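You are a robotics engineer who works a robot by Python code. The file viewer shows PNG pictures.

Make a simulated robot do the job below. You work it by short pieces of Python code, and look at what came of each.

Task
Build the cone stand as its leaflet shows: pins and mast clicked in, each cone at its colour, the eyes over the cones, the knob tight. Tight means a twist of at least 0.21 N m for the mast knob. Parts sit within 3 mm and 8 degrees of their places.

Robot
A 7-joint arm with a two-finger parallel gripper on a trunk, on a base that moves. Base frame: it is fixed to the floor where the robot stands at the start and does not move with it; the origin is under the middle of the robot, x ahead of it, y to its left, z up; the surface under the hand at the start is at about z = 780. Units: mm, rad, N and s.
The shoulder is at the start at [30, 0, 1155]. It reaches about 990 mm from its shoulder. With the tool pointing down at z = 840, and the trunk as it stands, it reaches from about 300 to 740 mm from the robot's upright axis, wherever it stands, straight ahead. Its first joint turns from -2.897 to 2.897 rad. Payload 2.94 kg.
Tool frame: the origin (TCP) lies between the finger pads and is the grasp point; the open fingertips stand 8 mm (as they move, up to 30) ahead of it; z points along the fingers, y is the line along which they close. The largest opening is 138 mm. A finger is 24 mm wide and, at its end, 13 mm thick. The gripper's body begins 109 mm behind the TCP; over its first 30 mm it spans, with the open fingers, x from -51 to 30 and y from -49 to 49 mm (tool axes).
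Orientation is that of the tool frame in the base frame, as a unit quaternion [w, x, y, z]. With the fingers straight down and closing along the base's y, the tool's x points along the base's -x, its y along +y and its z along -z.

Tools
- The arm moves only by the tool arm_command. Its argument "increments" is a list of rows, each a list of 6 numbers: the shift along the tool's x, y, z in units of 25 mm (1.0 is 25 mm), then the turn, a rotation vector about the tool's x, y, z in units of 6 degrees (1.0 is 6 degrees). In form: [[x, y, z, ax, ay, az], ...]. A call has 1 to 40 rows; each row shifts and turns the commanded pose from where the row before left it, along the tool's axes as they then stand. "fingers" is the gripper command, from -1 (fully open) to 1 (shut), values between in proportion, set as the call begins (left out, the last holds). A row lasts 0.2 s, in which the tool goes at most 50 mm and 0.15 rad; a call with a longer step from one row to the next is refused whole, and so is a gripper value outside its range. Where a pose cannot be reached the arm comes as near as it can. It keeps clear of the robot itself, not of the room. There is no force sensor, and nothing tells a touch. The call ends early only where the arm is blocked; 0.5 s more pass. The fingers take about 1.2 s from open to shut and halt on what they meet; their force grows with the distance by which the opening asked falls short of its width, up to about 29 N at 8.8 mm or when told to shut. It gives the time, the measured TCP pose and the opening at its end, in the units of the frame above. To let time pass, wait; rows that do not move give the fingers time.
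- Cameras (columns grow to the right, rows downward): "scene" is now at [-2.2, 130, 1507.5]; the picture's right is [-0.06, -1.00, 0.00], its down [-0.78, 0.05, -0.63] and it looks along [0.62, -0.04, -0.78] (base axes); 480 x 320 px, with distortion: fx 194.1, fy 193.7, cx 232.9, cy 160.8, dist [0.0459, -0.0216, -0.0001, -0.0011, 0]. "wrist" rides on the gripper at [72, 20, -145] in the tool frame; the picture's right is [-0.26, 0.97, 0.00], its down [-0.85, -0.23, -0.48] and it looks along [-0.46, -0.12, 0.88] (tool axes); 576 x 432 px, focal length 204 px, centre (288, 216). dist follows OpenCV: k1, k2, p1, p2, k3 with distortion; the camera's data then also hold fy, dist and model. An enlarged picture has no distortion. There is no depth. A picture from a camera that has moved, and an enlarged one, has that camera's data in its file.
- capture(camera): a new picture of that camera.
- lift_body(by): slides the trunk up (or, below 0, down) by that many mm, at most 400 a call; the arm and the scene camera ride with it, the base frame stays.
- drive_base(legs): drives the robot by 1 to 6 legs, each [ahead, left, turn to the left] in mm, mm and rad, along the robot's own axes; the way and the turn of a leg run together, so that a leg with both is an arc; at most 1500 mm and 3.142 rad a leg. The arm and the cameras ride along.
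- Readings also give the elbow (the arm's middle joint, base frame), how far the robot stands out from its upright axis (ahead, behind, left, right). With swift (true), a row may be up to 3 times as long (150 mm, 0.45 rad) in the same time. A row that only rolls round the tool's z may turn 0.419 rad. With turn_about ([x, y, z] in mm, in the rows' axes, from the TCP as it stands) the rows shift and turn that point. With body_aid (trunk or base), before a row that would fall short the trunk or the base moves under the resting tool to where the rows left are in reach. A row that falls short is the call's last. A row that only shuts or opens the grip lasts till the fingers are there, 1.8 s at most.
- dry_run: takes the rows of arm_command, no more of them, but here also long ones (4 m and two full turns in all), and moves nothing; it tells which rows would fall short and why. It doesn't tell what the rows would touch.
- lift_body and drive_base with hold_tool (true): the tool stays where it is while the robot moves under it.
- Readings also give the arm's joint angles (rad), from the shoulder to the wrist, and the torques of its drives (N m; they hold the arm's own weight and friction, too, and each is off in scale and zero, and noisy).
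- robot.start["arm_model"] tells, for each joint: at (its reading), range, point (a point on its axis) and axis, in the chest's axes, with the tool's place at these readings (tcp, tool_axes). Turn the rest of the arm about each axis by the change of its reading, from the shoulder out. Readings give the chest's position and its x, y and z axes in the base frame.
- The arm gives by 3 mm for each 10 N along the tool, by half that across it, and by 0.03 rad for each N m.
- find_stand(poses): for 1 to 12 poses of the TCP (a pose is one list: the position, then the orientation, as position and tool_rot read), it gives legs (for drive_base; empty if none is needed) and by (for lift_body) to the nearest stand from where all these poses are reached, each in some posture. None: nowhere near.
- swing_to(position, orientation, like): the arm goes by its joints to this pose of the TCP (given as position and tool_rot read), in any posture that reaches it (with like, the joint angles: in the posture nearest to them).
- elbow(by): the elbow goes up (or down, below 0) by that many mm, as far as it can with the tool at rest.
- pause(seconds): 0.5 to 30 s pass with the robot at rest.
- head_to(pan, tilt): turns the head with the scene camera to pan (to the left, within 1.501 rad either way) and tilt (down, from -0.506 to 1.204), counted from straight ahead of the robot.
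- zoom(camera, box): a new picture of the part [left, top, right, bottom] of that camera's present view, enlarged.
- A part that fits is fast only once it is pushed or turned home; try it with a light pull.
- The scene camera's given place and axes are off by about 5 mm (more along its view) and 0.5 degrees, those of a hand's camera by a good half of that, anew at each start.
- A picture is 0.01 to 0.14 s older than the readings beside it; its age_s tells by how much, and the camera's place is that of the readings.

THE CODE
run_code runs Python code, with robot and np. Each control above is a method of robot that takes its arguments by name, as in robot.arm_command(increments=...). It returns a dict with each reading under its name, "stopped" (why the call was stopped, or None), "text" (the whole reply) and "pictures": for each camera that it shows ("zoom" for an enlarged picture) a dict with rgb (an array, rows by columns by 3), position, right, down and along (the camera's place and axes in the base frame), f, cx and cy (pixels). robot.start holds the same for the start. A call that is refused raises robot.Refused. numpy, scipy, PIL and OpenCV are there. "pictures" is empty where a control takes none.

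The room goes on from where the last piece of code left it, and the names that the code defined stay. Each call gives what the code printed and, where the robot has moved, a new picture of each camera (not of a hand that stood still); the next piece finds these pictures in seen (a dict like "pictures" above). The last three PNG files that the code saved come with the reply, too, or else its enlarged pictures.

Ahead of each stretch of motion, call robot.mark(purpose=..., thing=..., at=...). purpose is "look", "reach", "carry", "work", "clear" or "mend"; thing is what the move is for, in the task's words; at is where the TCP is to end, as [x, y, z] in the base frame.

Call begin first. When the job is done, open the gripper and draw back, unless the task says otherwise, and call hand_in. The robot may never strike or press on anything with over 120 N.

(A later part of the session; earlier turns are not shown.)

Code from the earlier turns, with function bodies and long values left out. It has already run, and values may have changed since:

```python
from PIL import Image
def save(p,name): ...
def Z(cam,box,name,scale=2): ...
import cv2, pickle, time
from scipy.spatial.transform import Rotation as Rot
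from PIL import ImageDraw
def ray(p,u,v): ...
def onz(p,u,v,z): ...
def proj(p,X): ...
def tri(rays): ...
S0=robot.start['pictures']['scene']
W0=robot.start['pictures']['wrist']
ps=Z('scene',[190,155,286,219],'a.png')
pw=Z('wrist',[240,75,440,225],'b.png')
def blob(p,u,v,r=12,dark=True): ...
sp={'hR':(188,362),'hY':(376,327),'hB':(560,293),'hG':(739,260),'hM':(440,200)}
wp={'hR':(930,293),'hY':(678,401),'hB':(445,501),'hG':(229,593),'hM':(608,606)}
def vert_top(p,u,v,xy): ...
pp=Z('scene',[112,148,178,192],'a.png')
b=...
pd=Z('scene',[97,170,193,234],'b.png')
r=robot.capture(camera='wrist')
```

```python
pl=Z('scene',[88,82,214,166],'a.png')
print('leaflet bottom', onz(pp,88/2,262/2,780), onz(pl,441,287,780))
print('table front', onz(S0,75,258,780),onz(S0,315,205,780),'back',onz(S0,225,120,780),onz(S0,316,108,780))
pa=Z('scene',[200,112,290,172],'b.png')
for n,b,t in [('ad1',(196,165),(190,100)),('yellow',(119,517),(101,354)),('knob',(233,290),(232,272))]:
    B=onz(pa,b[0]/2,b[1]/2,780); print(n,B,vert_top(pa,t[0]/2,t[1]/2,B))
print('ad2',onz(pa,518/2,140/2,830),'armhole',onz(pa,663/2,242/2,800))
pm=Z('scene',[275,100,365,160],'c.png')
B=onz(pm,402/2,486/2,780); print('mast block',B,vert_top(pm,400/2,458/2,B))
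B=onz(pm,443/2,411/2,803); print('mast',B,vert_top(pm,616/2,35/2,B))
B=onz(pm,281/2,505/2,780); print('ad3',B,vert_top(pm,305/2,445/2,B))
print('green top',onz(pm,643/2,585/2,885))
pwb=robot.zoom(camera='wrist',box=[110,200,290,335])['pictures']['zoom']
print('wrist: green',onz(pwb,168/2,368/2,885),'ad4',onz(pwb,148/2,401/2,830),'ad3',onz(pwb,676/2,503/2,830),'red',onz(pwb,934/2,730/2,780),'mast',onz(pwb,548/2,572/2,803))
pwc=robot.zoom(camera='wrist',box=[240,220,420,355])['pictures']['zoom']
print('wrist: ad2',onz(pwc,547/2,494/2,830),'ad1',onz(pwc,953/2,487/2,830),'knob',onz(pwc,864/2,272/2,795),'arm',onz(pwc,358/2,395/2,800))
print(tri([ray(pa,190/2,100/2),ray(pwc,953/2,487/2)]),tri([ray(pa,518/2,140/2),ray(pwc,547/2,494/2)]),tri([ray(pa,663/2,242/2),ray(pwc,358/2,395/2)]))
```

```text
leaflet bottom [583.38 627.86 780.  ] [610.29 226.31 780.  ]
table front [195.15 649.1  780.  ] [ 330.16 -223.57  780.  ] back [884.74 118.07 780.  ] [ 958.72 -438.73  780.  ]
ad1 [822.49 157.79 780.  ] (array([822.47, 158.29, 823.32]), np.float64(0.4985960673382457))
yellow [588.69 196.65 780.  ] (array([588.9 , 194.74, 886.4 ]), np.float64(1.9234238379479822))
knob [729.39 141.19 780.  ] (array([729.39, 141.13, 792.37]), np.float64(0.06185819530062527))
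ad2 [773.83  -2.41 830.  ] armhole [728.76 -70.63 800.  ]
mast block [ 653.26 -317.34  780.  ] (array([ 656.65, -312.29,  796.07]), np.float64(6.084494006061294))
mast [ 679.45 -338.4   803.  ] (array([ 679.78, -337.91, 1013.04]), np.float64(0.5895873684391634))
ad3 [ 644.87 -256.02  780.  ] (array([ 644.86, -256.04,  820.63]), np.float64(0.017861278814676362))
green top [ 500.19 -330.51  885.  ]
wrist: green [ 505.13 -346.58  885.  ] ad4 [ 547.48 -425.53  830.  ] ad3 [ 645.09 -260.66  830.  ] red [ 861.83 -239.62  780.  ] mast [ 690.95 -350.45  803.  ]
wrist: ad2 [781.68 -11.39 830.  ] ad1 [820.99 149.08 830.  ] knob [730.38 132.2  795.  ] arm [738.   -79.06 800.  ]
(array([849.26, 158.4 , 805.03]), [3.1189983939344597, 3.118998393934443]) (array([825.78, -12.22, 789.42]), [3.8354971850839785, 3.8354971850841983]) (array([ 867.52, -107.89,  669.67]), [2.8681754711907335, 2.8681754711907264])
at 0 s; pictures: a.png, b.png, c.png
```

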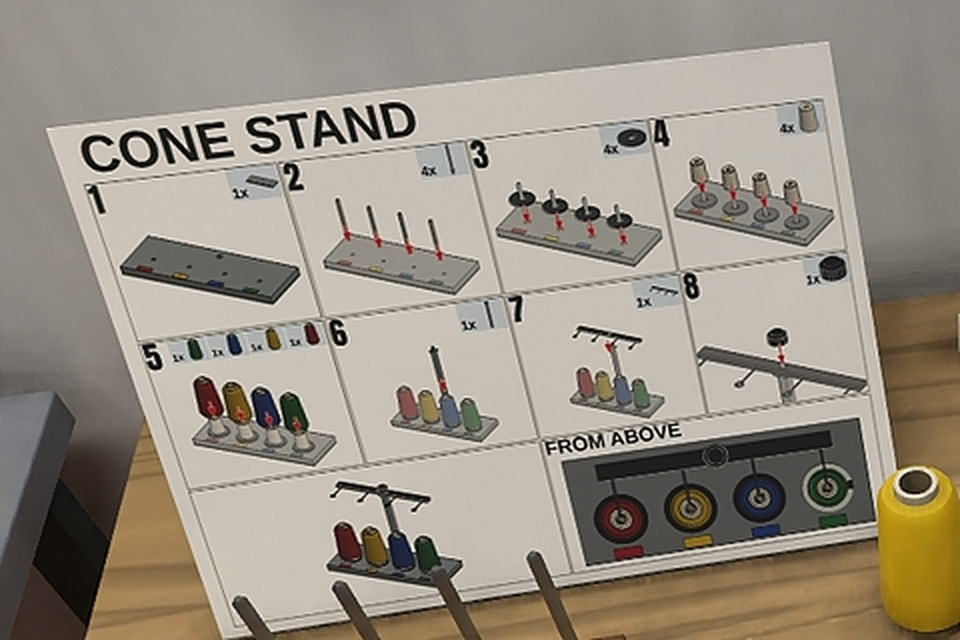

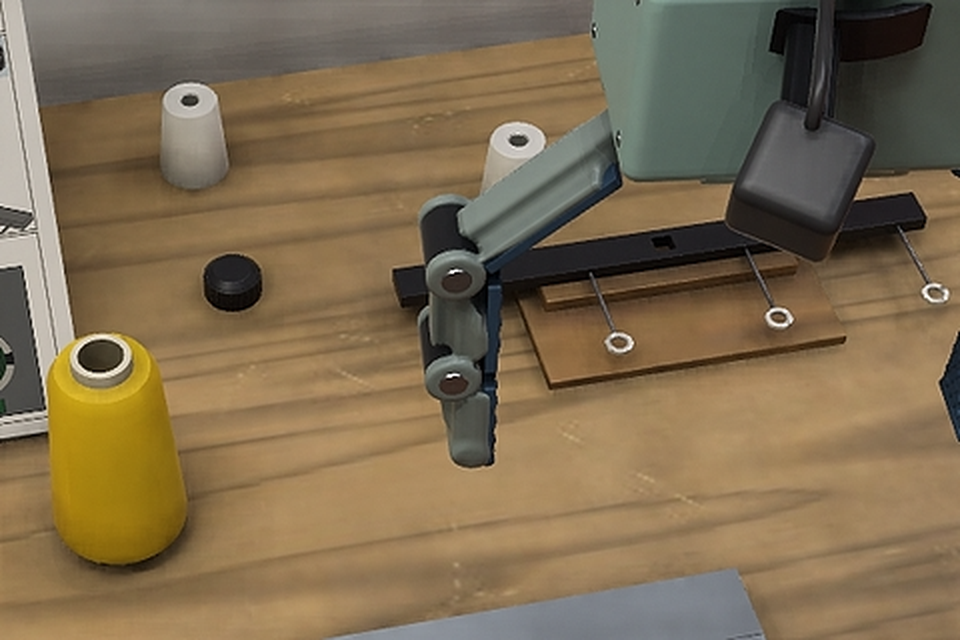

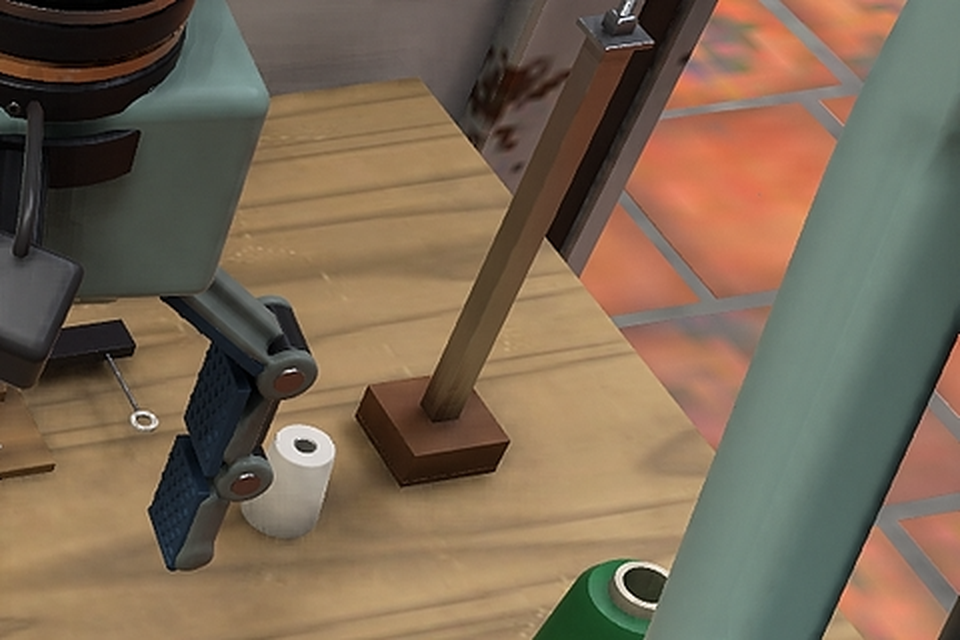

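```python
Z('wrist',[150,0,390,180],'a.png')
Z('scene',[180,200,360,320],'b.png')
Z('scene',[40,210,205,320],'c.png')
def Rtool(yaw,tilt=0.0):
    # yaw: azimuth (deg) the hand faces (camera sits on the opposite side); tilt: fingers lean outward (deg)
    return Rot.from_euler('z',yaw,degrees=True)*Rot.from_euler('y',180-tilt,degrees=True)
def q_of(R):
    q=R.as_quat(); return [float(q[3]),float(q[0]),float(q[1]),float(q[2])]
def R_of(q): return Rot.from_quat([q[1],q[2],q[3],q[0]])
print(Rtool(0,20).as_matrix())
for name,poses in [('pins',[[512,546,885]+q_of(Rtool(45)),[533,398,885]+q_of(Rtool(35)),[450,-40,885]+q_of(Rtool(0))]),
                   ('knob',[[732,135,810]+q_of(Rtool(10))]),
                   ('red',[[865,-240,860]+q_of(Rtool(-15))]),
                   ('ad1',[[825,153,820]+q_of(Rtool(10))]),
                   ('all',[[512,546,885]+q_of(Rtool(45)),[450,-40,885]+q_of(Rtool(0)),[415,198,885]+q_of(Rtool(10)),[732,135,810]+q_of(Rtool(10)),[688,-346,1000]+q_of(Rtool(10))])]:
    print(name,robot.find_stand(poses=poses)['text'])
for z in (950,1000,1015): print(onz(S0,215,265,z),onz(S0,270,262,z))
print(onz(W0,225,35,50),onz(W0,305,15,50))
```

```text
[[-0.94  0.    0.34]
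 [ 0.    1.    0.  ]
 [-0.34  0.   -0.94]]
pins legs: [[75.0, 150.0, 0.0]]
by: 0.0
knob legs: [[150.0, 0.0, 0.0]]
by: 0.0
red legs: [[375.0, -75.0, 0.0], [0.0, 0.0, 0.524]]
by: -300.0
ad1 legs: [[300.0, 0.0, 0.0]]
by: -300.0
all legs: [[150.0, 0.0, 0.0]]
by: 0.0
[106.19 168.58 950.  ] [103.92  27.25 950.  ]
[  96.47  165.12 1000.  ] [  94.41   36.47 1000.  ]
[  93.55  164.08 1015.  ] [  91.55   39.23 1015.  ]
[   0.66 -182.91   50.  ] [ 28.73 165.15  50.  ]
at 0 s; pictures: scene, wrist, a.png, b.png, c.png
```

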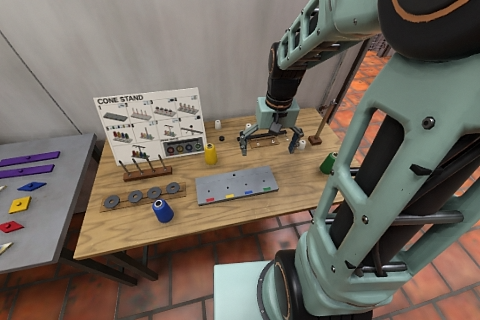

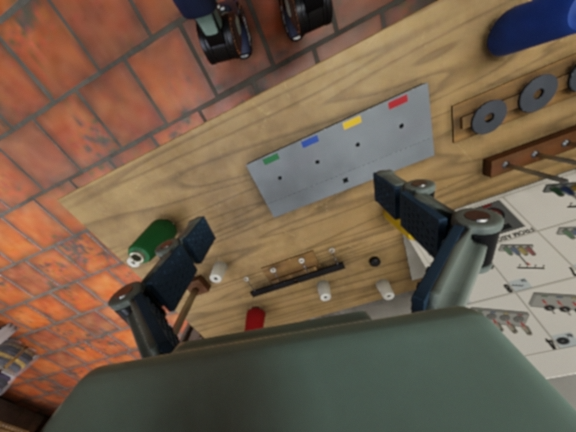

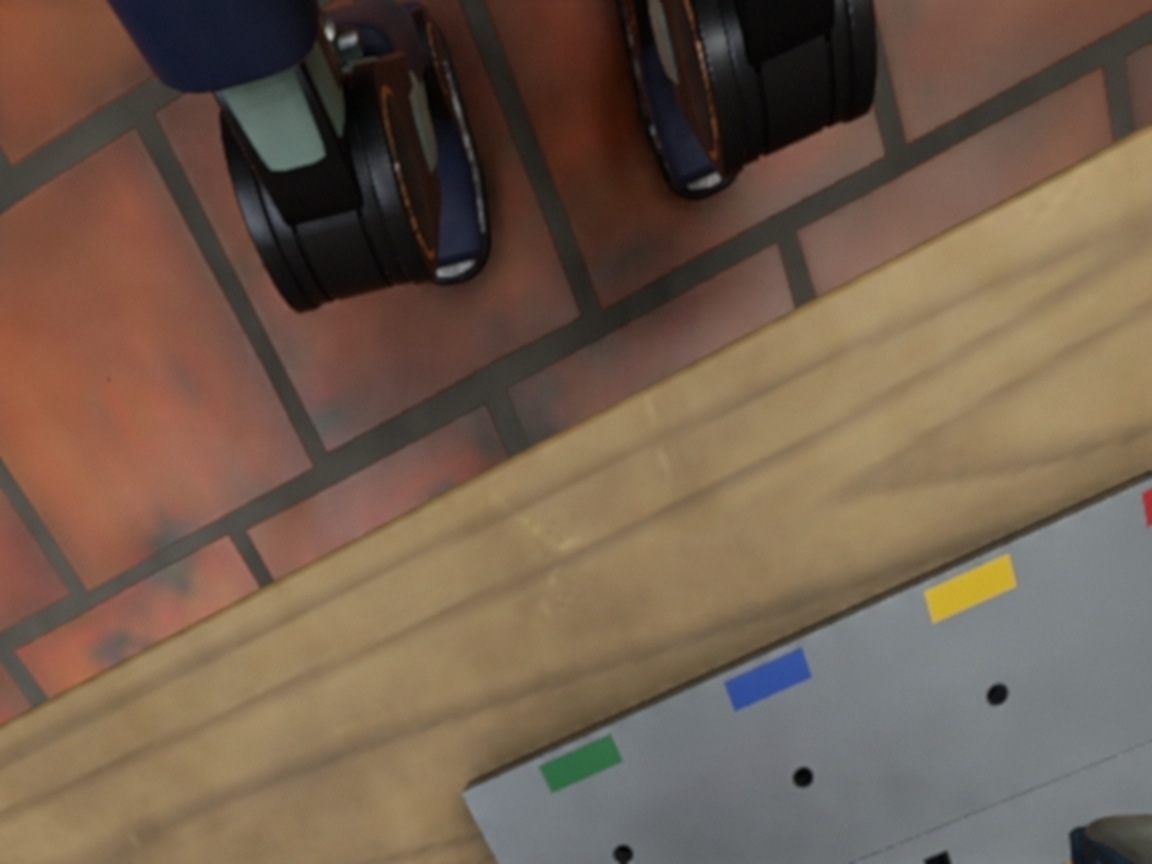

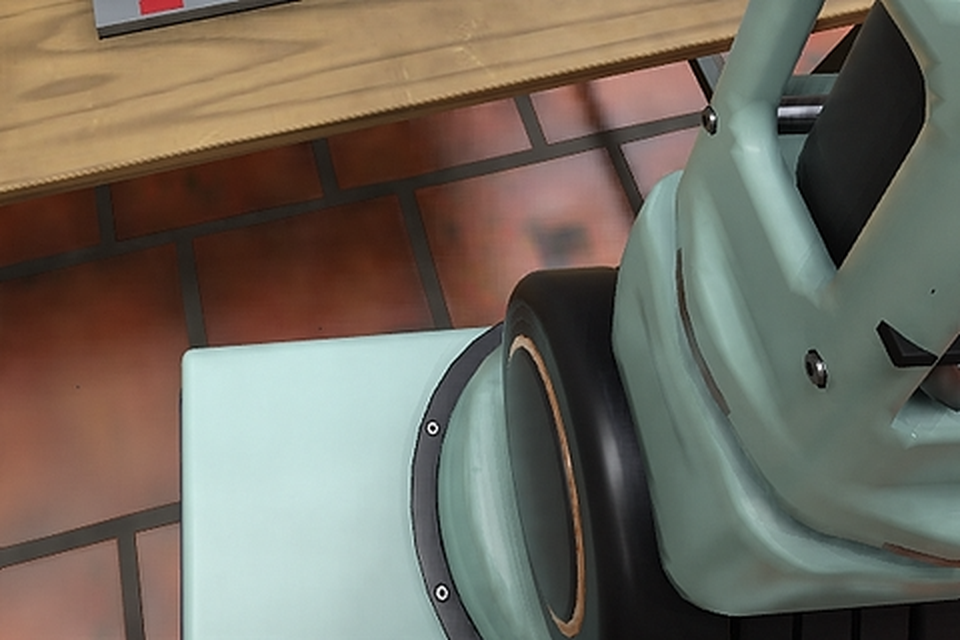

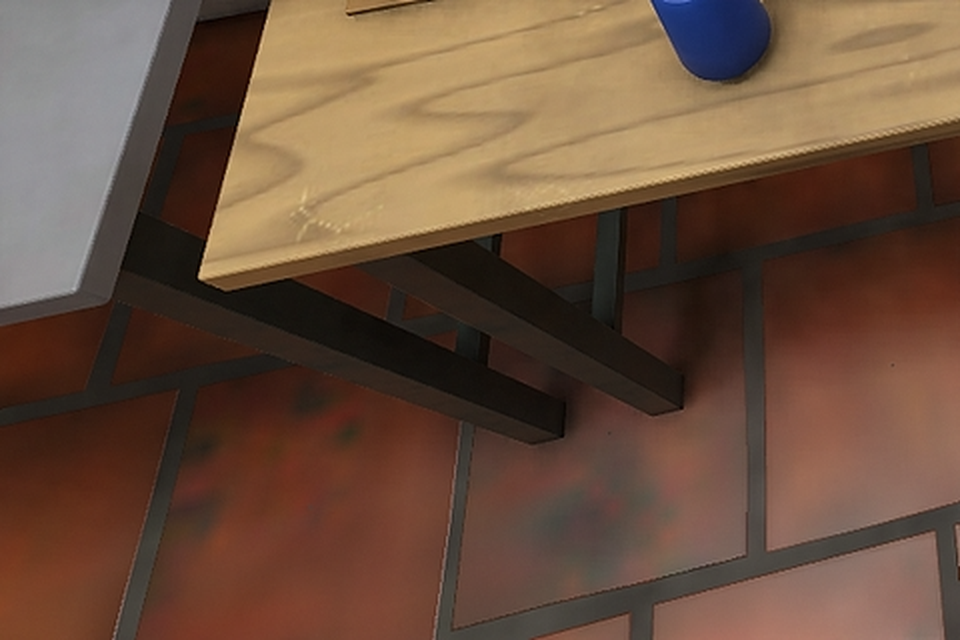

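```python
from scipy.spatial.transform import Slerp
CMD={'p':np.array(robot.start['position'],float),'R':R_of(robot.start['tool_rot'])}
LAST={'r':robot.start}
SN={}
def mosaic(cam='wrist',n=3,box=None):
    W,H=(576,432) if cam=='wrist' else (480,320)
    assert cam=='wrist'
    tw,th=W/n,H/n; big=np.zeros((H*n,W*n,3),np.uint8); p0=None
    for j in range(n):
        for i in range(n):
            p=robot.zoom(camera=cam,box=[i*tw,j*th,(i+1)*tw,(j+1)*th])['pictures']['zoom']
            big[j*H:(j+1)*H,i*W:(i+1)*W]=p['rgb']
            if p0 is None: p0=dict(p)
    p0['rgb']=big; p0['f']=204.0*n; p0['cx']=288.0*n; p0['cy']=216.0*n
    return p0
def snap(name,n=3):
    p=mosaic('wrist',n); r=LAST['r']
    p['tcp']=np.array(r['position'],float); p['R']=R_of(r['tool_rot']); p['grip']=r['grip_width']
    SN[name]=p; return p
def plan(wps,vmax=40,wmax=0.12,blend=40,acc=0.3,vend=None,start=None):
    P=[(CMD['p'],CMD['R']) if start is None else start]+[(np.array(w[0],float),w[1]) for w in wps]
    pts=np.array([p for p,_ in P]); n=len(P)-1
    sl=Slerp(np.arange(n+1),Rot.concatenate([R for _,R in P]))
    L=np.linalg.norm(np.diff(pts,axis=0),axis=1)
    bl=list(blend) if np.iterable(blend) else [blend]*(n-1)
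    D=[];U=[]
    def lin(u):
        i=min(int(u),n-1); return pts[i]+(pts[i+1]-pts[i])*(u-i)
    u0=0
    for i in range(1,n+1):
        if i<n:
            a=min(bl[i-1]/max(L[i-1],1e-6),0.5 if i>1 else 0.8); b=min(bl[i-1]/max(L[i],1e-6),0.5 if i<n-1 else 0.8)
        else: a=b=0
        for u in np.linspace(u0,i-a,60,endpoint=False): D.append(lin(u));U.append(u)
        if i<n:
            A,B,C=lin(i-a),pts[i],lin(i+b)
            for t in np.linspace(0,1,40,endpoint=False):
                D.append((1-t)**2*A+2*t*(1-t)*B+t*t*C);U.append((1-t)**2*(i-a)+2*t*(1-t)*i+t*t*(i+b))
            u0=i+b
    D.append(pts[-1]);U.append(n); D=np.array(D);U=np.clip(np.array(U),0,n)
    Rs=sl(U); dp=np.linalg.norm(np.diff(D,axis=0),axis=1); da=(Rs[:-1].inv()*Rs[1:]).magnitude()
    ds=np.maximum(np.maximum(dp/vmax,da/wmax),1e-9); S=np.r_[0,np.cumsum(ds)]
    sm=(S[1:]+S[:-1])/2
    v=np.minimum(1,np.minimum(np.sqrt(2*acc*sm+0.01),np.sqrt(2*acc*0.6*(S[-1]-sm)+0.01)))
    T=np.r_[0,np.cumsum(ds/v)]; N=max(1,int(np.ceil(T[-1]-1e-6)))
    out=[]
    for t in np.linspace(0,T[-1],N+1)[1:]:
        out.append((np.array([np.interp(t,T,D[:,k]) for k in range(3)]),sl(np.interp(t,T,U))))
    out[-1]=P[-1]
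    return out
def rows_of(path,start=None):
    p,R=(CMD['p'],CMD['R']) if start is None else start; rows=[]
    for q,Q in path:
        rows.append([float(x) for x in np.r_[R.inv().apply(q-p)/25,np.degrees((R.inv()*Q).as_rotvec())/6]]); p,R=q,Q
    return rows
def report(r):
    e=np.array(r['position'])-CMD['p']; a=np.degrees((R_of(r['tool_rot'])*CMD['R'].inv()).as_rotvec())
    print('t',r['clock'],'pos',r['position'],'err',e,'rot err',a,'grip',r['grip_width'],'stopped',r['stopped'],'q',r['joint angles'],'chest z',r['chest position'][2])
def run(path,fingers=None,extra=0,**kw):
    rows=rows_of(path)+[[0.0]*6]*extra
    assert len(rows)<=40,len(rows)
    if fingers is not None: kw['fingers']=float(fingers)
    r=robot.arm_command(increments=rows,**kw)
    if path: CMD['p'],CMD['R']=np.array(path[-1][0]),path[-1][1]
    LAST['r']=r; report(r)
    if r['stopped']: print(r['text'])
    return r
def move(wps,fingers=None,extra=0,**kw): return run(plan(wps,**kw),fingers,extra)
def fopen(w): return float(np.clip(1-w/69.0,-1,1))
def grip(f):
    r=robot.arm_command(increments=[[0.0]*6],fingers=float(f)); LAST['r']=r; report(r); return r
def dry(wps,**kw):
    path=plan(wps,**kw); rows=rows_of(path); print(len(rows),'rows:',robot.dry_run(increments=rows[:40])['text'])
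t0=time.time(); p=snap('start'); print(time.time()-t0); save(p,'a.png')
for xy,yaw in [((533,398),38),((512,546),48)]:
    for tilt in (10,15):
        print(xy,tilt); dry([([xy[0],xy[1],960],Rtool(yaw,tilt)),([xy[0],xy[1],888],Rtool(yaw,tilt))])
dry([([450,-40,940],Rtool(0,15)),([450,-40,875],Rtool(0,15))])
```

```text
7.135868549346924
(533, 398) 10
17 rows: every row is in reach
(533, 398) 15
17 rows: every row is in reach
(512, 546) 10
20 rows: every row is in reach
(512, 546) 15
20 rows: every row is in reach
9 rows: every row is in reach
at 0 s; pictures: scene, wrist, a.png
```

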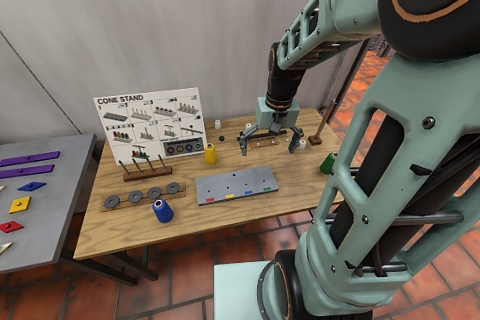

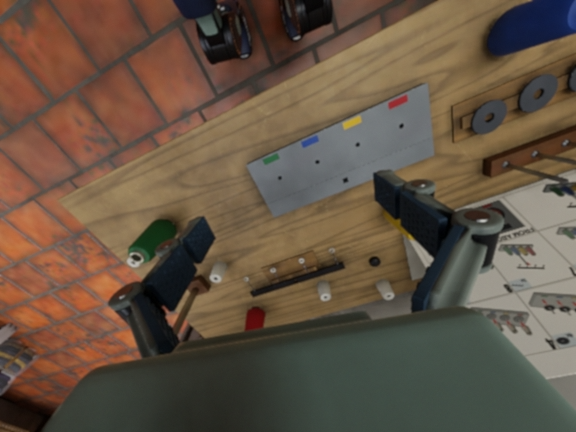

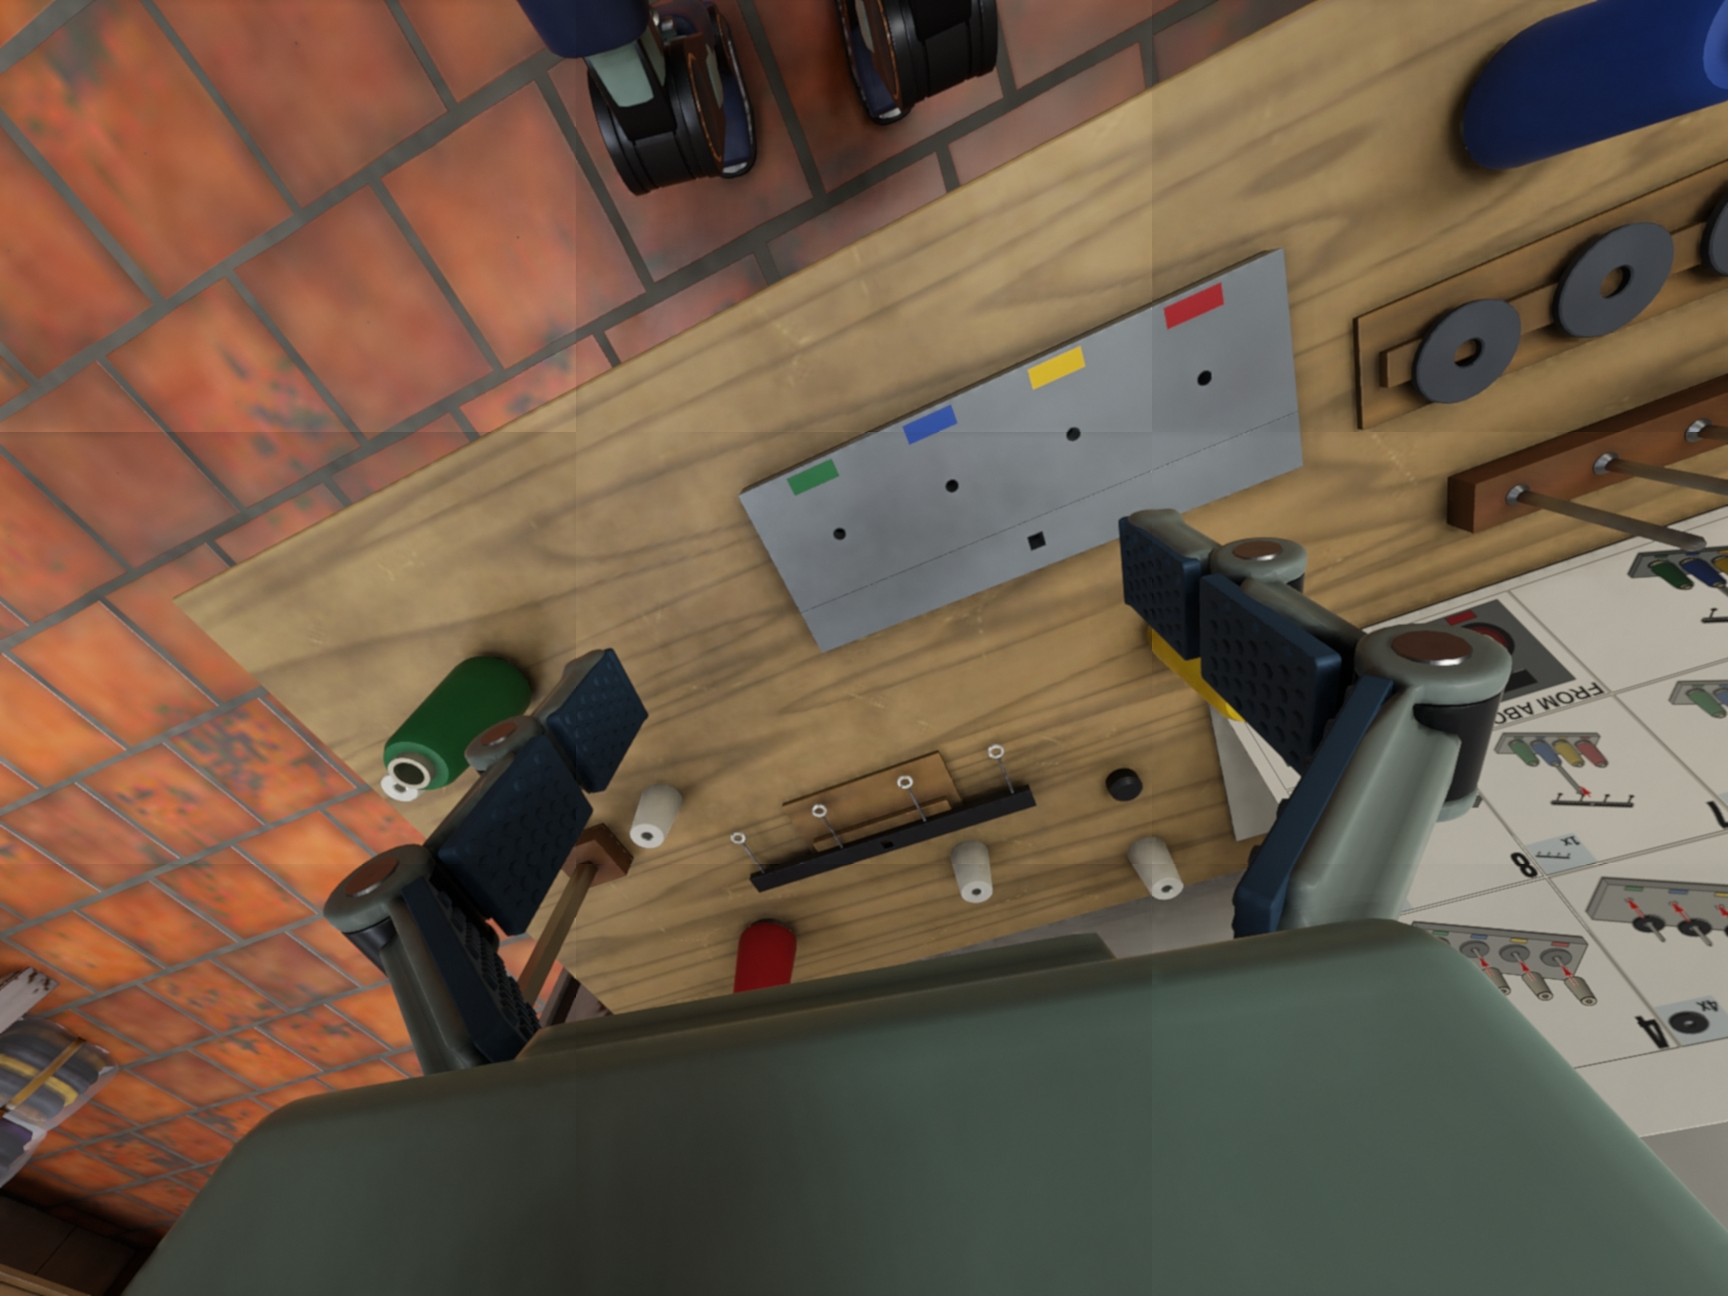

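```python
robot.mark(purpose='reach',thing='pin 1',at=[533,396,890])
r=move([([490,280,1010],Rtool(27,7)),([533,396,965],Rtool(38,10))],fingers=fopen(30),blend=100)
print(r['text'])
p=snap('h1'); save(p,'a.png')
```

```text
t 3.5 pos [532.3, 396.1, 964.5] err [-0.7  0.1 -0.5] rot err [-0.2   0.1  -0.05] grip 29.3 stopped None q [-0.531, 0.789, 0.223, 1.346, -0.216, 0.859, 0.143] chest z 1154.5
clock: 3.5
position: [532.3, 396.1, 964.5]
tool_rot: [0.081, -0.324, 0.942, 0.027]
grip_width: 29.3
joint angles: [-0.531, 0.789, 0.223, 1.346, -0.216, 0.859, 0.143]
joint torques: [0.8, -13.62, 1.27, -4.64, 0.08, -0.47, -0.08]
elbow: [268.5, 146.4, 1384.2]
joints allow a turn about the tool's z of: [3.491, -3.665]
trunk travel left (down, up): [-375.0, 79.0]
robot x, y, heading: [-0.9, 0.6, -0.001]
stands out: [569.0, 283.0, 439.0, 283.0]
chest position: [-0.8, 0.8, 1154.5]
chest axes: [[1.0, 0.0, 0.0], [0.0, 1.0, 0.0001], [0.0, -0.0001, 1.0]]
head pan, tilt: [-0.065, 0.895]
at 4 s; pictures: scene, wrist, a.png
```

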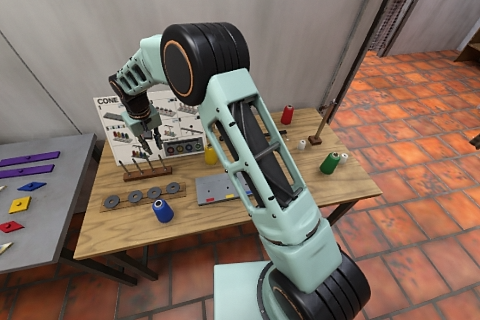

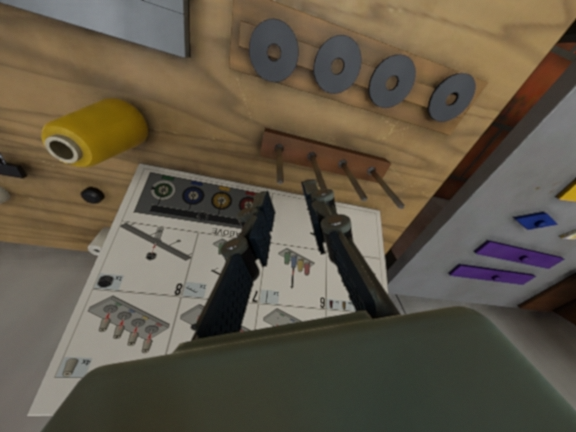

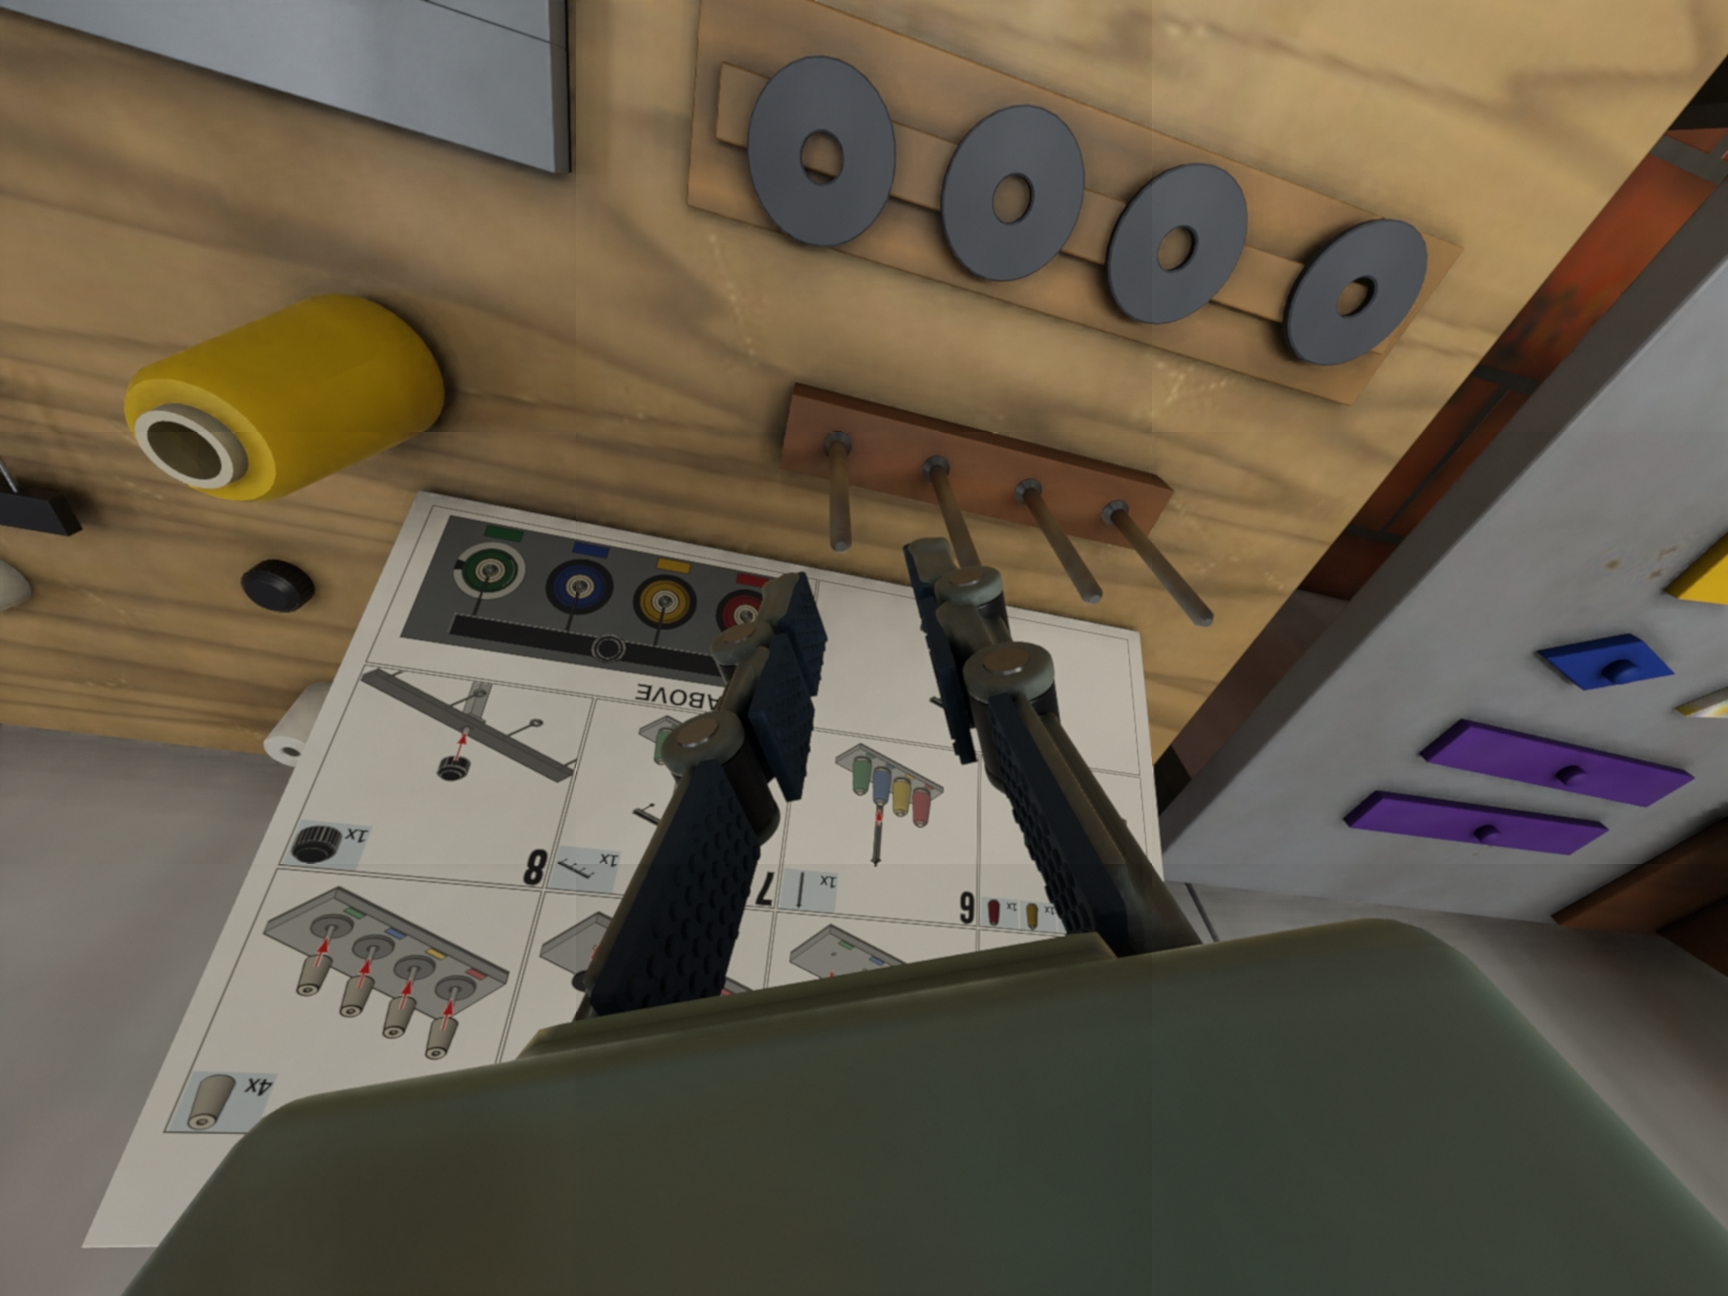

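```python
pR1=Z('scene',[265,85,370,155],'a.png')
pR2=Z('scene',[295,135,370,185],'b.png')
pq=Z('wrist',[130,160,270,265],'c.png')
for n,s in SN.items():
    Rc=np.array([s['right'],s['down'],s['along']]).T
    print(n, s['R'].inv().apply(s['position']-s['tcp']), np.degrees((s['R'].inv()*Rot.from_matrix(Rc)).as_rotvec()))
```

```text
start [  72.6   19.5 -143.8] [-19.95 -26.07 102.75]
h1 [  73.56   18.93 -144.35] [-19.88 -26.16 102.69]
at 4 s; pictures: a.png, b.png, c.png
```

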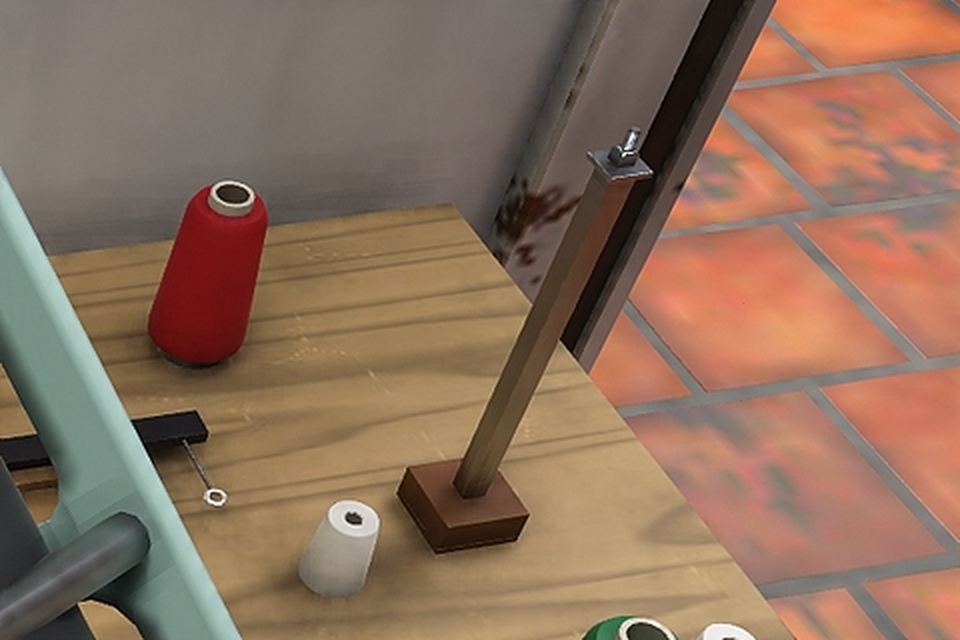

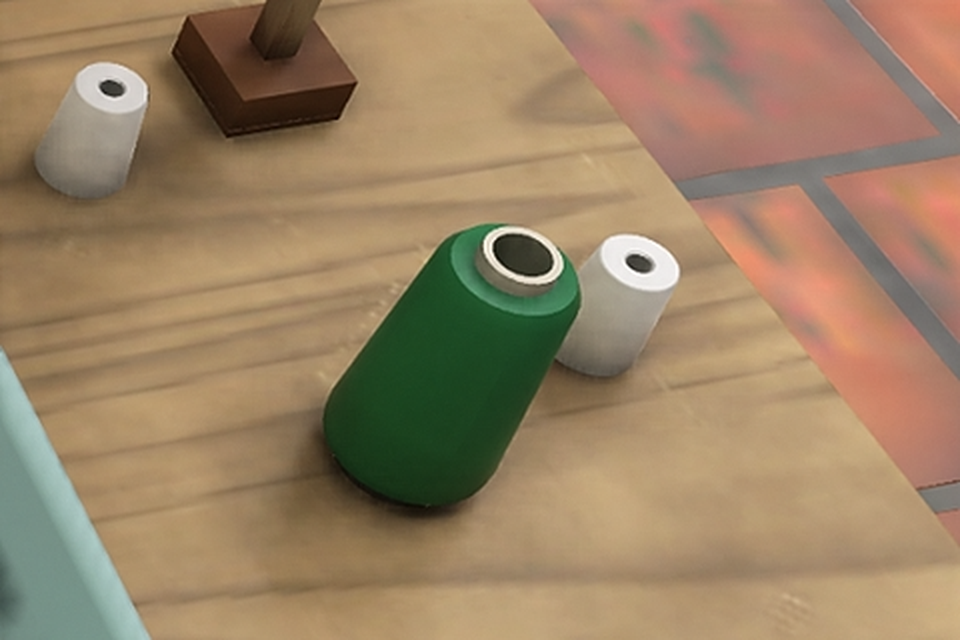

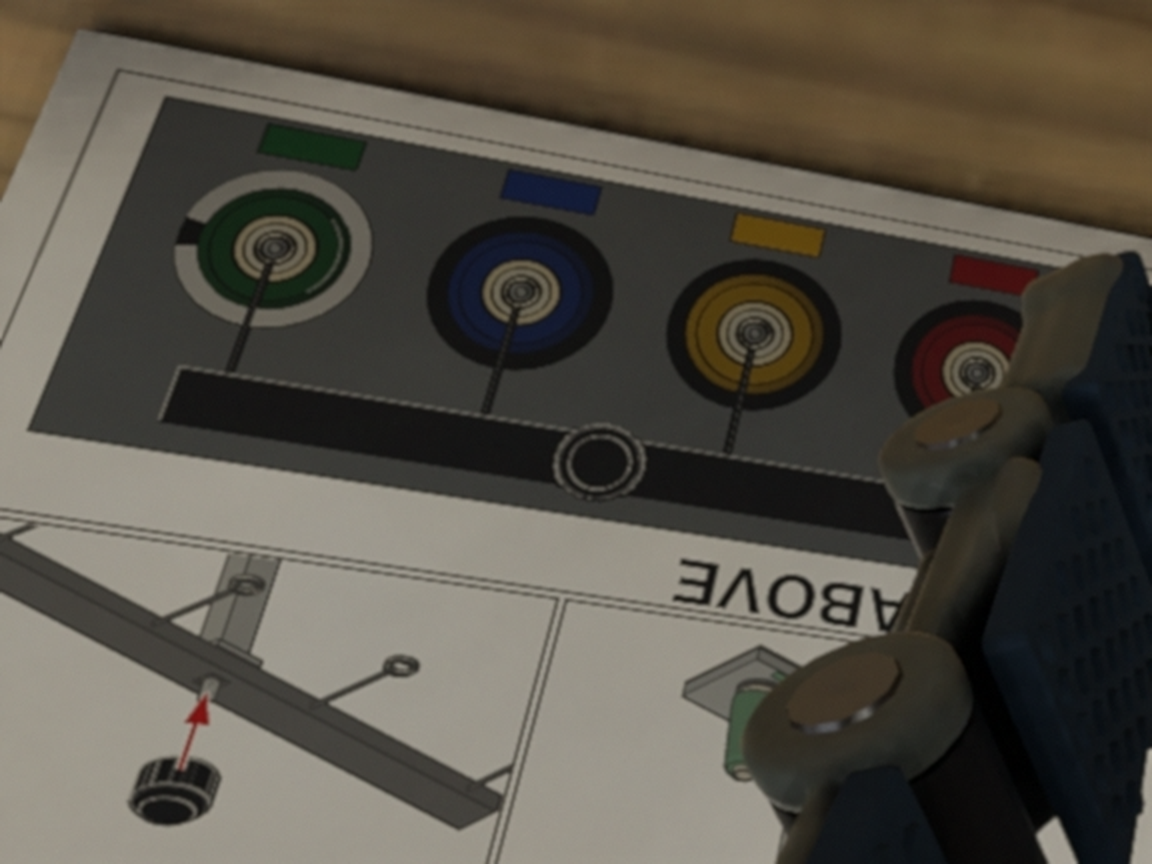

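```python
def gray(p):
    if '_g' not in p: p['_g']=p['rgb'].astype(np.float32).mean(2)
    return p['_g']
HE=np.zeros(6)   # mount correction in camera axes: translation (mm), rotation (deg)
def corr(p,he=None,dp=None):
    he=HE if he is None else he
    Rc=np.array([p['right'],p['down'],p['along']]).T
    Rc=Rot.from_matrix(Rc).as_matrix()
    pos=p['position']+Rc@he[:3]; Rn=Rc@Rot.from_rotvec(np.radians(he[3:])).as_matrix()
    if dp is not None:
        pos=pos+dp[:3]; Rn=Rot.from_rotvec(np.radians(dp[3:])).as_matrix()@Rn
    q=dict(p); q['position']=pos; q['right'],q['down'],q['along']=Rn.T; return q
def ortho(p,O,ex,ey,w,h,res):
    xs=(np.arange(int(w/res))+0.5)*res-w/2; ys=(np.arange(int(h/res))+0.5)*res-h/2
    X=O+xs[None,:,None]*ex+ys[:,None,None]*ey
    uv=proj(p,X).astype(np.float32)-0.5
    ok=((X-p['position'])@p['along']>20)&(uv[...,0]>1)&(uv[...,1]>1)&(uv[...,0]<p['rgb'].shape[1]-2)&(uv[...,1]<p['rgb'].shape[0]-2)
    return cv2.remap(gray(p),uv[...,0],uv[...,1],cv2.INTER_LINEAR),ok,X
def hp(a,s=8): 
    a=np.log(a+8); return cv2.GaussianBlur(a,(0,0),1.0)-cv2.GaussianBlur(a,(0,0),s)
def match_plane(pa,pb,O,ex,ey,w,h,res=0.5,half=24,search=16,thr=0.8,N=300):
    for p in (pa,pb): gray(p)
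    A,oa,X=ortho(pa,O,ex,ey,w,h,res); B,ob,_=ortho(pb,O,ex,ey,w,h,res)
    A=hp(A);B=hp(B); m=cv2.erode((oa&ob).astype(np.uint8),np.ones((2*(half+search)+3,)*2,np.uint8),borderValue=0)
    if m.sum()==0: return []
    pts=cv2.goodFeaturesToTrack(A,N*4,0.0002,half,mask=m,blockSize=half); out=[]
    if pts is None: return []
    for x,y in pts[:,0].astype(int):
        T=A[y-half:y+half+1,x-half:x+half+1]; Sg=B[y-half-search:y+half+search+1,x-half-search:x+half+search+1]
        C=cv2.matchTemplate(Sg,T,cv2.TM_CCOEFF_NORMED); j,i=np.unravel_index(C.argmax(),C.shape)
        if C[j,i]<thr or min(i,j)<2 or max(i,j)>2*search-2: continue
        Hs=np.array([[C[j,i+1]+C[j,i-1]-2*C[j,i],(C[j+1,i+1]+C[j-1,i-1]-C[j+1,i-1]-C[j-1,i+1])/4],[0,C[j+1,i]+C[j-1,i]-2*C[j,i]]]);Hs[1,0]=Hs[0,1]
        ev=np.linalg.eigvalsh(-Hs)
        if ev[0]<0.012: continue
        d=-np.linalg.solve(Hs,np.array([C[j,i+1]-C[j,i-1],C[j+1,i]-C[j-1,i]])/2)
        Xa=X[y,x]; Xb=Xa+res*((i-search+d[0])*ex+(j-search+d[1])*ey)
        out.append((proj(pa,Xa),proj(pb,Xb),Xa,Xb-Xa,C[j,i]))
    return out
EX,EY,EZ=np.eye(3)
a,b=SN['start'],SN['h1']
for u,v in [((1302,466),(555,172)),((1296,410),(552,44)),((1468,351),(821,157)),((1615,281),(1012,198)),((1695,543),(841,543)),((1124,788),(274,594)),((1362,428),(688,205)),((1474,531),(783,470)),((1524,865),(535,868))]:
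    print(tri([ray(a,*u),ray(b,*v)]))
M=match_plane(a,b,np.array([550,300,780.]),EX,EY,600,700,search=24,thr=0.7)
for m in M: print(m[2],m[3],round(m[4],2),tri([ray(a,*m[0]),ray(b,*m[1])]))
```

```text
(array([484.41, 256.83, 800.38]), [0.4584006661854846, 0.4584006661854651])
(array([448.87, 251.8 , 798.93]), [0.8002348990991979, 0.8002348990992751])
(array([441.05, 346.69, 799.5 ]), [1.0017304874898318, 1.0017304874898647])
(array([423.94, 419.88, 798.93]), [0.601152802985289, 0.6011528029853518])
(array([540.12, 392.57, 898.17]), [0.7688634854720641, 0.7688634854720663])
(array([737.27, 132.79, 791.92]), [2.4442467586439514, 2.444246758643958])
(array([476.11, 302.12, 784.64]), [1.206752951180874, 1.2067529511809423])
(array([561.11, 371.73, 799.81]), [1.4635353112419043, 1.4635353112420242])
(array([717.17, 318.9 , 936.32]), [1.3148955375846654, 1.3148955375847258])
[629.25 428.25 780.  ] [ 1.3  -6.09  0.  ] 0.84 (array([624.48, 420.38, 788.23]), [1.0220781162319308, 1.0220781162319834])
[570.75 297.75 780.  ] [ 1.63 -0.94  0.  ] 0.98 (array([571.07, 297.19, 780.95]), [0.8493718520723383, 0.8493718520721859])
[520.75 341.75 780.  ] [ 1.28 -0.66  0.  ] 0.97 (array([521.17, 341.3 , 780.54]), [0.7117303073718648, 0.7117303073720805])
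[783.75  30.25 780.  ] [ 4.49 -4.5   0.  ] 0.97 (array([782.48,  30.14, 783.19]), [1.543140363447622, 1.5431403634476109])
[703.75  77.75 780.  ] [ 3.21 -3.72  0.  ] 0.96 (array([702.83,  77.35, 782.9 ]), [1.3111547244467947, 1.3111547244465056])
[696.25  68.25 780.  ] [ 3.22 -3.91  0.  ] 0.95 (array([695.31,  67.88, 783.  ]), [1.3371866584835423, 1.3371866584835346])
[506.25 330.75 780.  ] [ 1.16 -0.76  0.  ] 0.96 (array([506.6 , 330.22, 780.62]), [0.6743473058354588, 0.6743473058353731])
[798.25  48.75 780.  ] [ 4.73 -4.13  0.  ] 0.98 (array([797.2 ,  48.58, 782.97]), [1.5843716332658662, 1.584371633265732])
[527.75 331.75 780.  ] [ 1.26 -0.69  0.  ] 0.97 (array([528.12, 331.29, 780.6 ]), [0.6975520205379228, 0.6975520205380666])
[533.75 351.75 780.  ] [ 1.25 -4.04  0.  ] 0.73 (array([532.57, 348.02, 784.57]), [1.069930109634776, 1.0699301096346108])
[494.25 335.25 780.  ] [ 1.18 -0.76  0.  ] 0.73 (array([494.64, 334.72, 780.58]), [0.6895975216229872, 0.6895975216228699])
[821.75 284.25 780.  ] [-4.27  0.75  0.  ] 0.76 (array([821.26, 284.5 , 778.57]), [1.3247386872171156, 1.3247386872171776])
[796.75  24.25 780.  ] [ 4.51 -4.23  0.  ] 0.93 (array([795.68,  24.18, 782.91]), [1.5161224209668949, 1.5161224209670927])
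[487.75 443.75 780.  ] [0.94 0.29 0.  ] 0.73 (array([488.36, 444.41, 779.27]), [0.43606918280211765, 0.4360691828021733])
[590.25 433.75 780.  ] [1.11 3.05 0.  ] 0.84 (array([592.99, 437.98, 775.89]), [0.2579597705029222, 0.257959770503006])
[748.25  76.25 780.  ] [ 3.39 -3.79  0.  ] 0.77 (array([746.94,  75.88, 783.  ]), [1.265122230312954, 1.265122230313132])
[744.25  93.25 780.  ] [ 3.28 -5.2   0.  ] 0.73 (array([741.49,  92.5 , 784.47]), [1.2510534813735499, 1.2510534813734633])
at 4 s; pictures: none, as the robot has not moved
```

```python
TR=[]  # tracks: dict(obs=[(pic,u,v,sigma)],cls,name)
def addM(na,nb,M,cls,sig=0.5):
    for m in M: TR.append(dict(obs=[(na,*m[0],sig),(nb,*m[1],sig)],cls=cls,name=None))
addM('start','h1',[m for m in M if m[4]>0.9],'table')
L0=np.array([717.17,318.9,936.32]); La=tri([ray(a,1507,593),ray(b,818,580)])[0]; print('leaf',La)
Lex=np.array([0.152,-0.988,0]); Lup=L0-La; Lup-=Lex*(Lup@Lex); Lup/=np.linalg.norm(Lup); print(Lup)
M2=match_plane(a,b,L0,Lex,Lup,500,400,res=0.5,half=16,search=12,thr=0.85); print(len(M2))
addM('start','h1',M2,None)
for cls,name,u,v in [('base','cornerBL',(1302,466),(555,172)),('base',None,(1296,410),(552,44)),('disc','d1',(1468,351),(821,157)),('disc','d2',(1615,281),(1012,198)),(None,'pin1top',(1695,543),(841,543))]:
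    TR.append(dict(obs=[('start',*u,1.2),('h1',*v,1.2)],cls=cls,name=name))
DP={}
ZC={'table':780.,'base':799.,'disc':799.}
def bundle(sp=0.25,sr=0.03,verbose=True,extra=None):
    global HE
    from scipy.sparse import lil_matrix
    names=sorted({o[0] for t in TR for o in t['obs']}); ni={n:i for i,n in enumerate(names)}; cl=list(ZC)
    X0=np.array([tri([ray(corr(SN[o[0]],HE,DP.get(o[0])),o[1],o[2]) for o in t['obs']])[0] for t in TR])
    ob=[(k,ni[o[0]],o[1],o[2],o[3]) for k,t in enumerate(TR) for o in t['obs']]; ob=np.array(ob); ok_,oi=ob[:,0].astype(int),ob[:,1].astype(int)
    ck=np.array([k for k,t in enumerate(TR) if t['cls']]); cc=np.array([cl.index(TR[k]['cls']) for k in ck])
    n0=6+6*len(names)+len(cl)
    def res(x):
        he=x[:6]; dp=x[6:6+6*len(names)].reshape(-1,6); zc=x[6+6*len(names):n0]; X=x[n0:].reshape(-1,3)
        r=np.zeros((len(ob),2))
        for i,n in enumerate(names):
            m=oi==i; r[m]=(proj(corr(SN[n],he,dp[i]),X[ok_[m]])-ob[m,2:4])/ob[m,4:5]
        r=r.ravel(); r=np.sign(r)*np.sqrt(4*np.log1p(r*r/4))
        z=(X[ck,2]-zc[cc])/0.2; z=np.sign(z)*np.sqrt(4*np.log1p(z*z/4))
        e=[] if extra is None else extra(he)
        return np.r_[r,z,he/np.array([3,3,3,.3,.3,.3]),(dp/np.array([sp]*3+[sr]*3)).ravel(),(zc-np.array([780,799,799]))/np.array([2,5,5]),e]
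    x0=np.r_[HE,np.concatenate([DP.get(n,np.zeros(6)) for n in names]),[ZC[c] for c in cl],X0.ravel()]
    nr=len(res(x0)); J=lil_matrix((nr,len(x0)),dtype=int); J[:,:n0]=1
    for j,k in enumerate(ok_): J[2*j:2*j+2,n0+3*k:n0+3*k+3]=1
    for j,k in enumerate(ck): J[2*len(ob)+j,n0+3*k+2]=1
    from scipy.optimize._numdiff import approx_derivative,group_columns
    from scipy.sparse.linalg import spsolve
    import scipy.sparse as sps
    J=J.tocsc(); g=group_columns(J); x=x0; lam=1e-4
    for it in range(25):
        f=res(x); Jx=approx_derivative(res,x,method='2-point',abs_step=1e-4,sparsity=(J,g)).tocsc(); Hh=(Jx.T@Jx).tocsc()
        for tr in range(8):
            d=spsolve(Hh+lam*sps.diags(Hh.diagonal()+1e-6),-Jx.T@f)
            if (res(x+d)**2).sum()<(f**2).sum(): x=x+d; lam/=5; break
            lam*=10
        if np.abs(d[:n0]).max()<1e-3: break
    HE=x[:6].copy()
    for i,n in enumerate(names): DP[n]=x[6+6*i:12+6*i].copy()
    for i,c in enumerate(cl): ZC[c]=x[6+6*len(names)+i]
    for t,X in zip(TR,x[n0:].reshape(-1,3)): t['X']=X
    f=res(x); cov=spsolve(Hh+1e-9*sps.eye(len(x)),sps.eye(len(x)).tocsc()[:,:6]).toarray()[:6]
    if verbose:
        print('HE',HE,'+-',np.sqrt(np.diag(cov)),ZC,'rms',np.sqrt((f[:2*len(ob)]**2).mean()),'n',len(TR))
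        for n in names: print('  ',n,DP[n])
        for t in TR:
            if t['name']: print('  ',t['name'],t['X'])
bundle()
def crop(p,u,v,r=60,s=8,name='a.png',marks=(),step=None):
    x0,y0=int(u-r),int(v-r*0.75); x1,y1=int(u+r),int(v+r*0.75)
    im=Image.fromarray(p['rgb']).crop((x0,y0,x1,y1)); arr=np.array(im).astype(float); arr=255*(arr/max(np.percentile(arr,99.5),1)).clip(0,1)**0.75
    im=Image.fromarray(arr.astype(np.uint8)).resize(((x1-x0)*s,(y1-y0)*s),Image.BICUBIC); d=ImageDraw.Draw(im)
    for m in marks:
        m=np.atleast_2d(m); q=(m-[x0,y0])*s
        if len(q)==1: x,y=q[0]; d.line([x-5,y,x+5,y],fill=(255,0,255)); d.line([x,y-5,x,y+5],fill=(255,0,255))
        else:
            for x,y in q: d.ellipse([x-1,y-1,x+1,y+1],fill=(0,255,0))
    im.save(name); print(name,'origin',x0,y0,'scale',s); return x0,y0,s
def tool_of(p):
    # tool pose implied by the camera's reported pose (nominal mount)
    Rc=Rot.from_matrix(np.array([p['right'],p['down'],p['along']]).T); R=Rc*RM.inv()
    return p['position']-R.apply(TM),R
TM=np.array([72.,20,-145]); 
RM=Rot.concatenate([s['R'].inv()*Rot.from_matrix(np.array([s['right'],s['down'],s['along']]).T) for s in SN.values()]).mean()
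print(RM.as_matrix().T)
for n,s in SN.items(): print(n,tool_of(s)[0],s['tcp'])
s=SN['start']; P,R=tool_of(s); c=corr(s)
def padpts(w,z): return [proj(c,P+R.apply([x,y*w/2,z])) for x in (-12,12) for y in (-1,1)]
crop(s,600,720,100,5,'a.png',padpts(137.7,8)); crop(s,1170,580,100,5,'b.png',padpts(137.7,8))
```

```text
leaf [620.9  411.36 791.26]
[0.48 0.07 0.87]
25
HE [-1.34  0.1   1.36 -0.17  0.22  0.18] +- [2.09 2.32 1.45 0.11 0.15 0.17] {'table': np.float64(780.3250739380678), 'base': np.float64(798.5179756918474), 'disc': np.float64(799.5412004878831)} rms 0.18541471238512727 n 39
   h1 [ 0.01  0.01  0.01  0.01  0.   -0.  ]
   start [-0.01 -0.01 -0.02 -0.01  0.    0.  ]
   cornerBL [486.49 257.57 798.55]
   d1 [443.37 347.42 799.54]
   d2 [426.09 420.3  799.54]
   pin1top [541.75 392.49 898.75]
[[-0.26  0.97  0.  ]
 [-0.85 -0.23 -0.48]
 [-0.46 -0.13  0.88]]
start [ 401.8   -10.28 1053.18] [ 402.4   -9.9 1054.4]
h1 [531.91 394.28 963.62] [532.3 396.1 964.5]
a.png origin 500 645 scale 5
b.png origin 1070 505 scale 5
at 4 s; pictures: a.png, b.png
```

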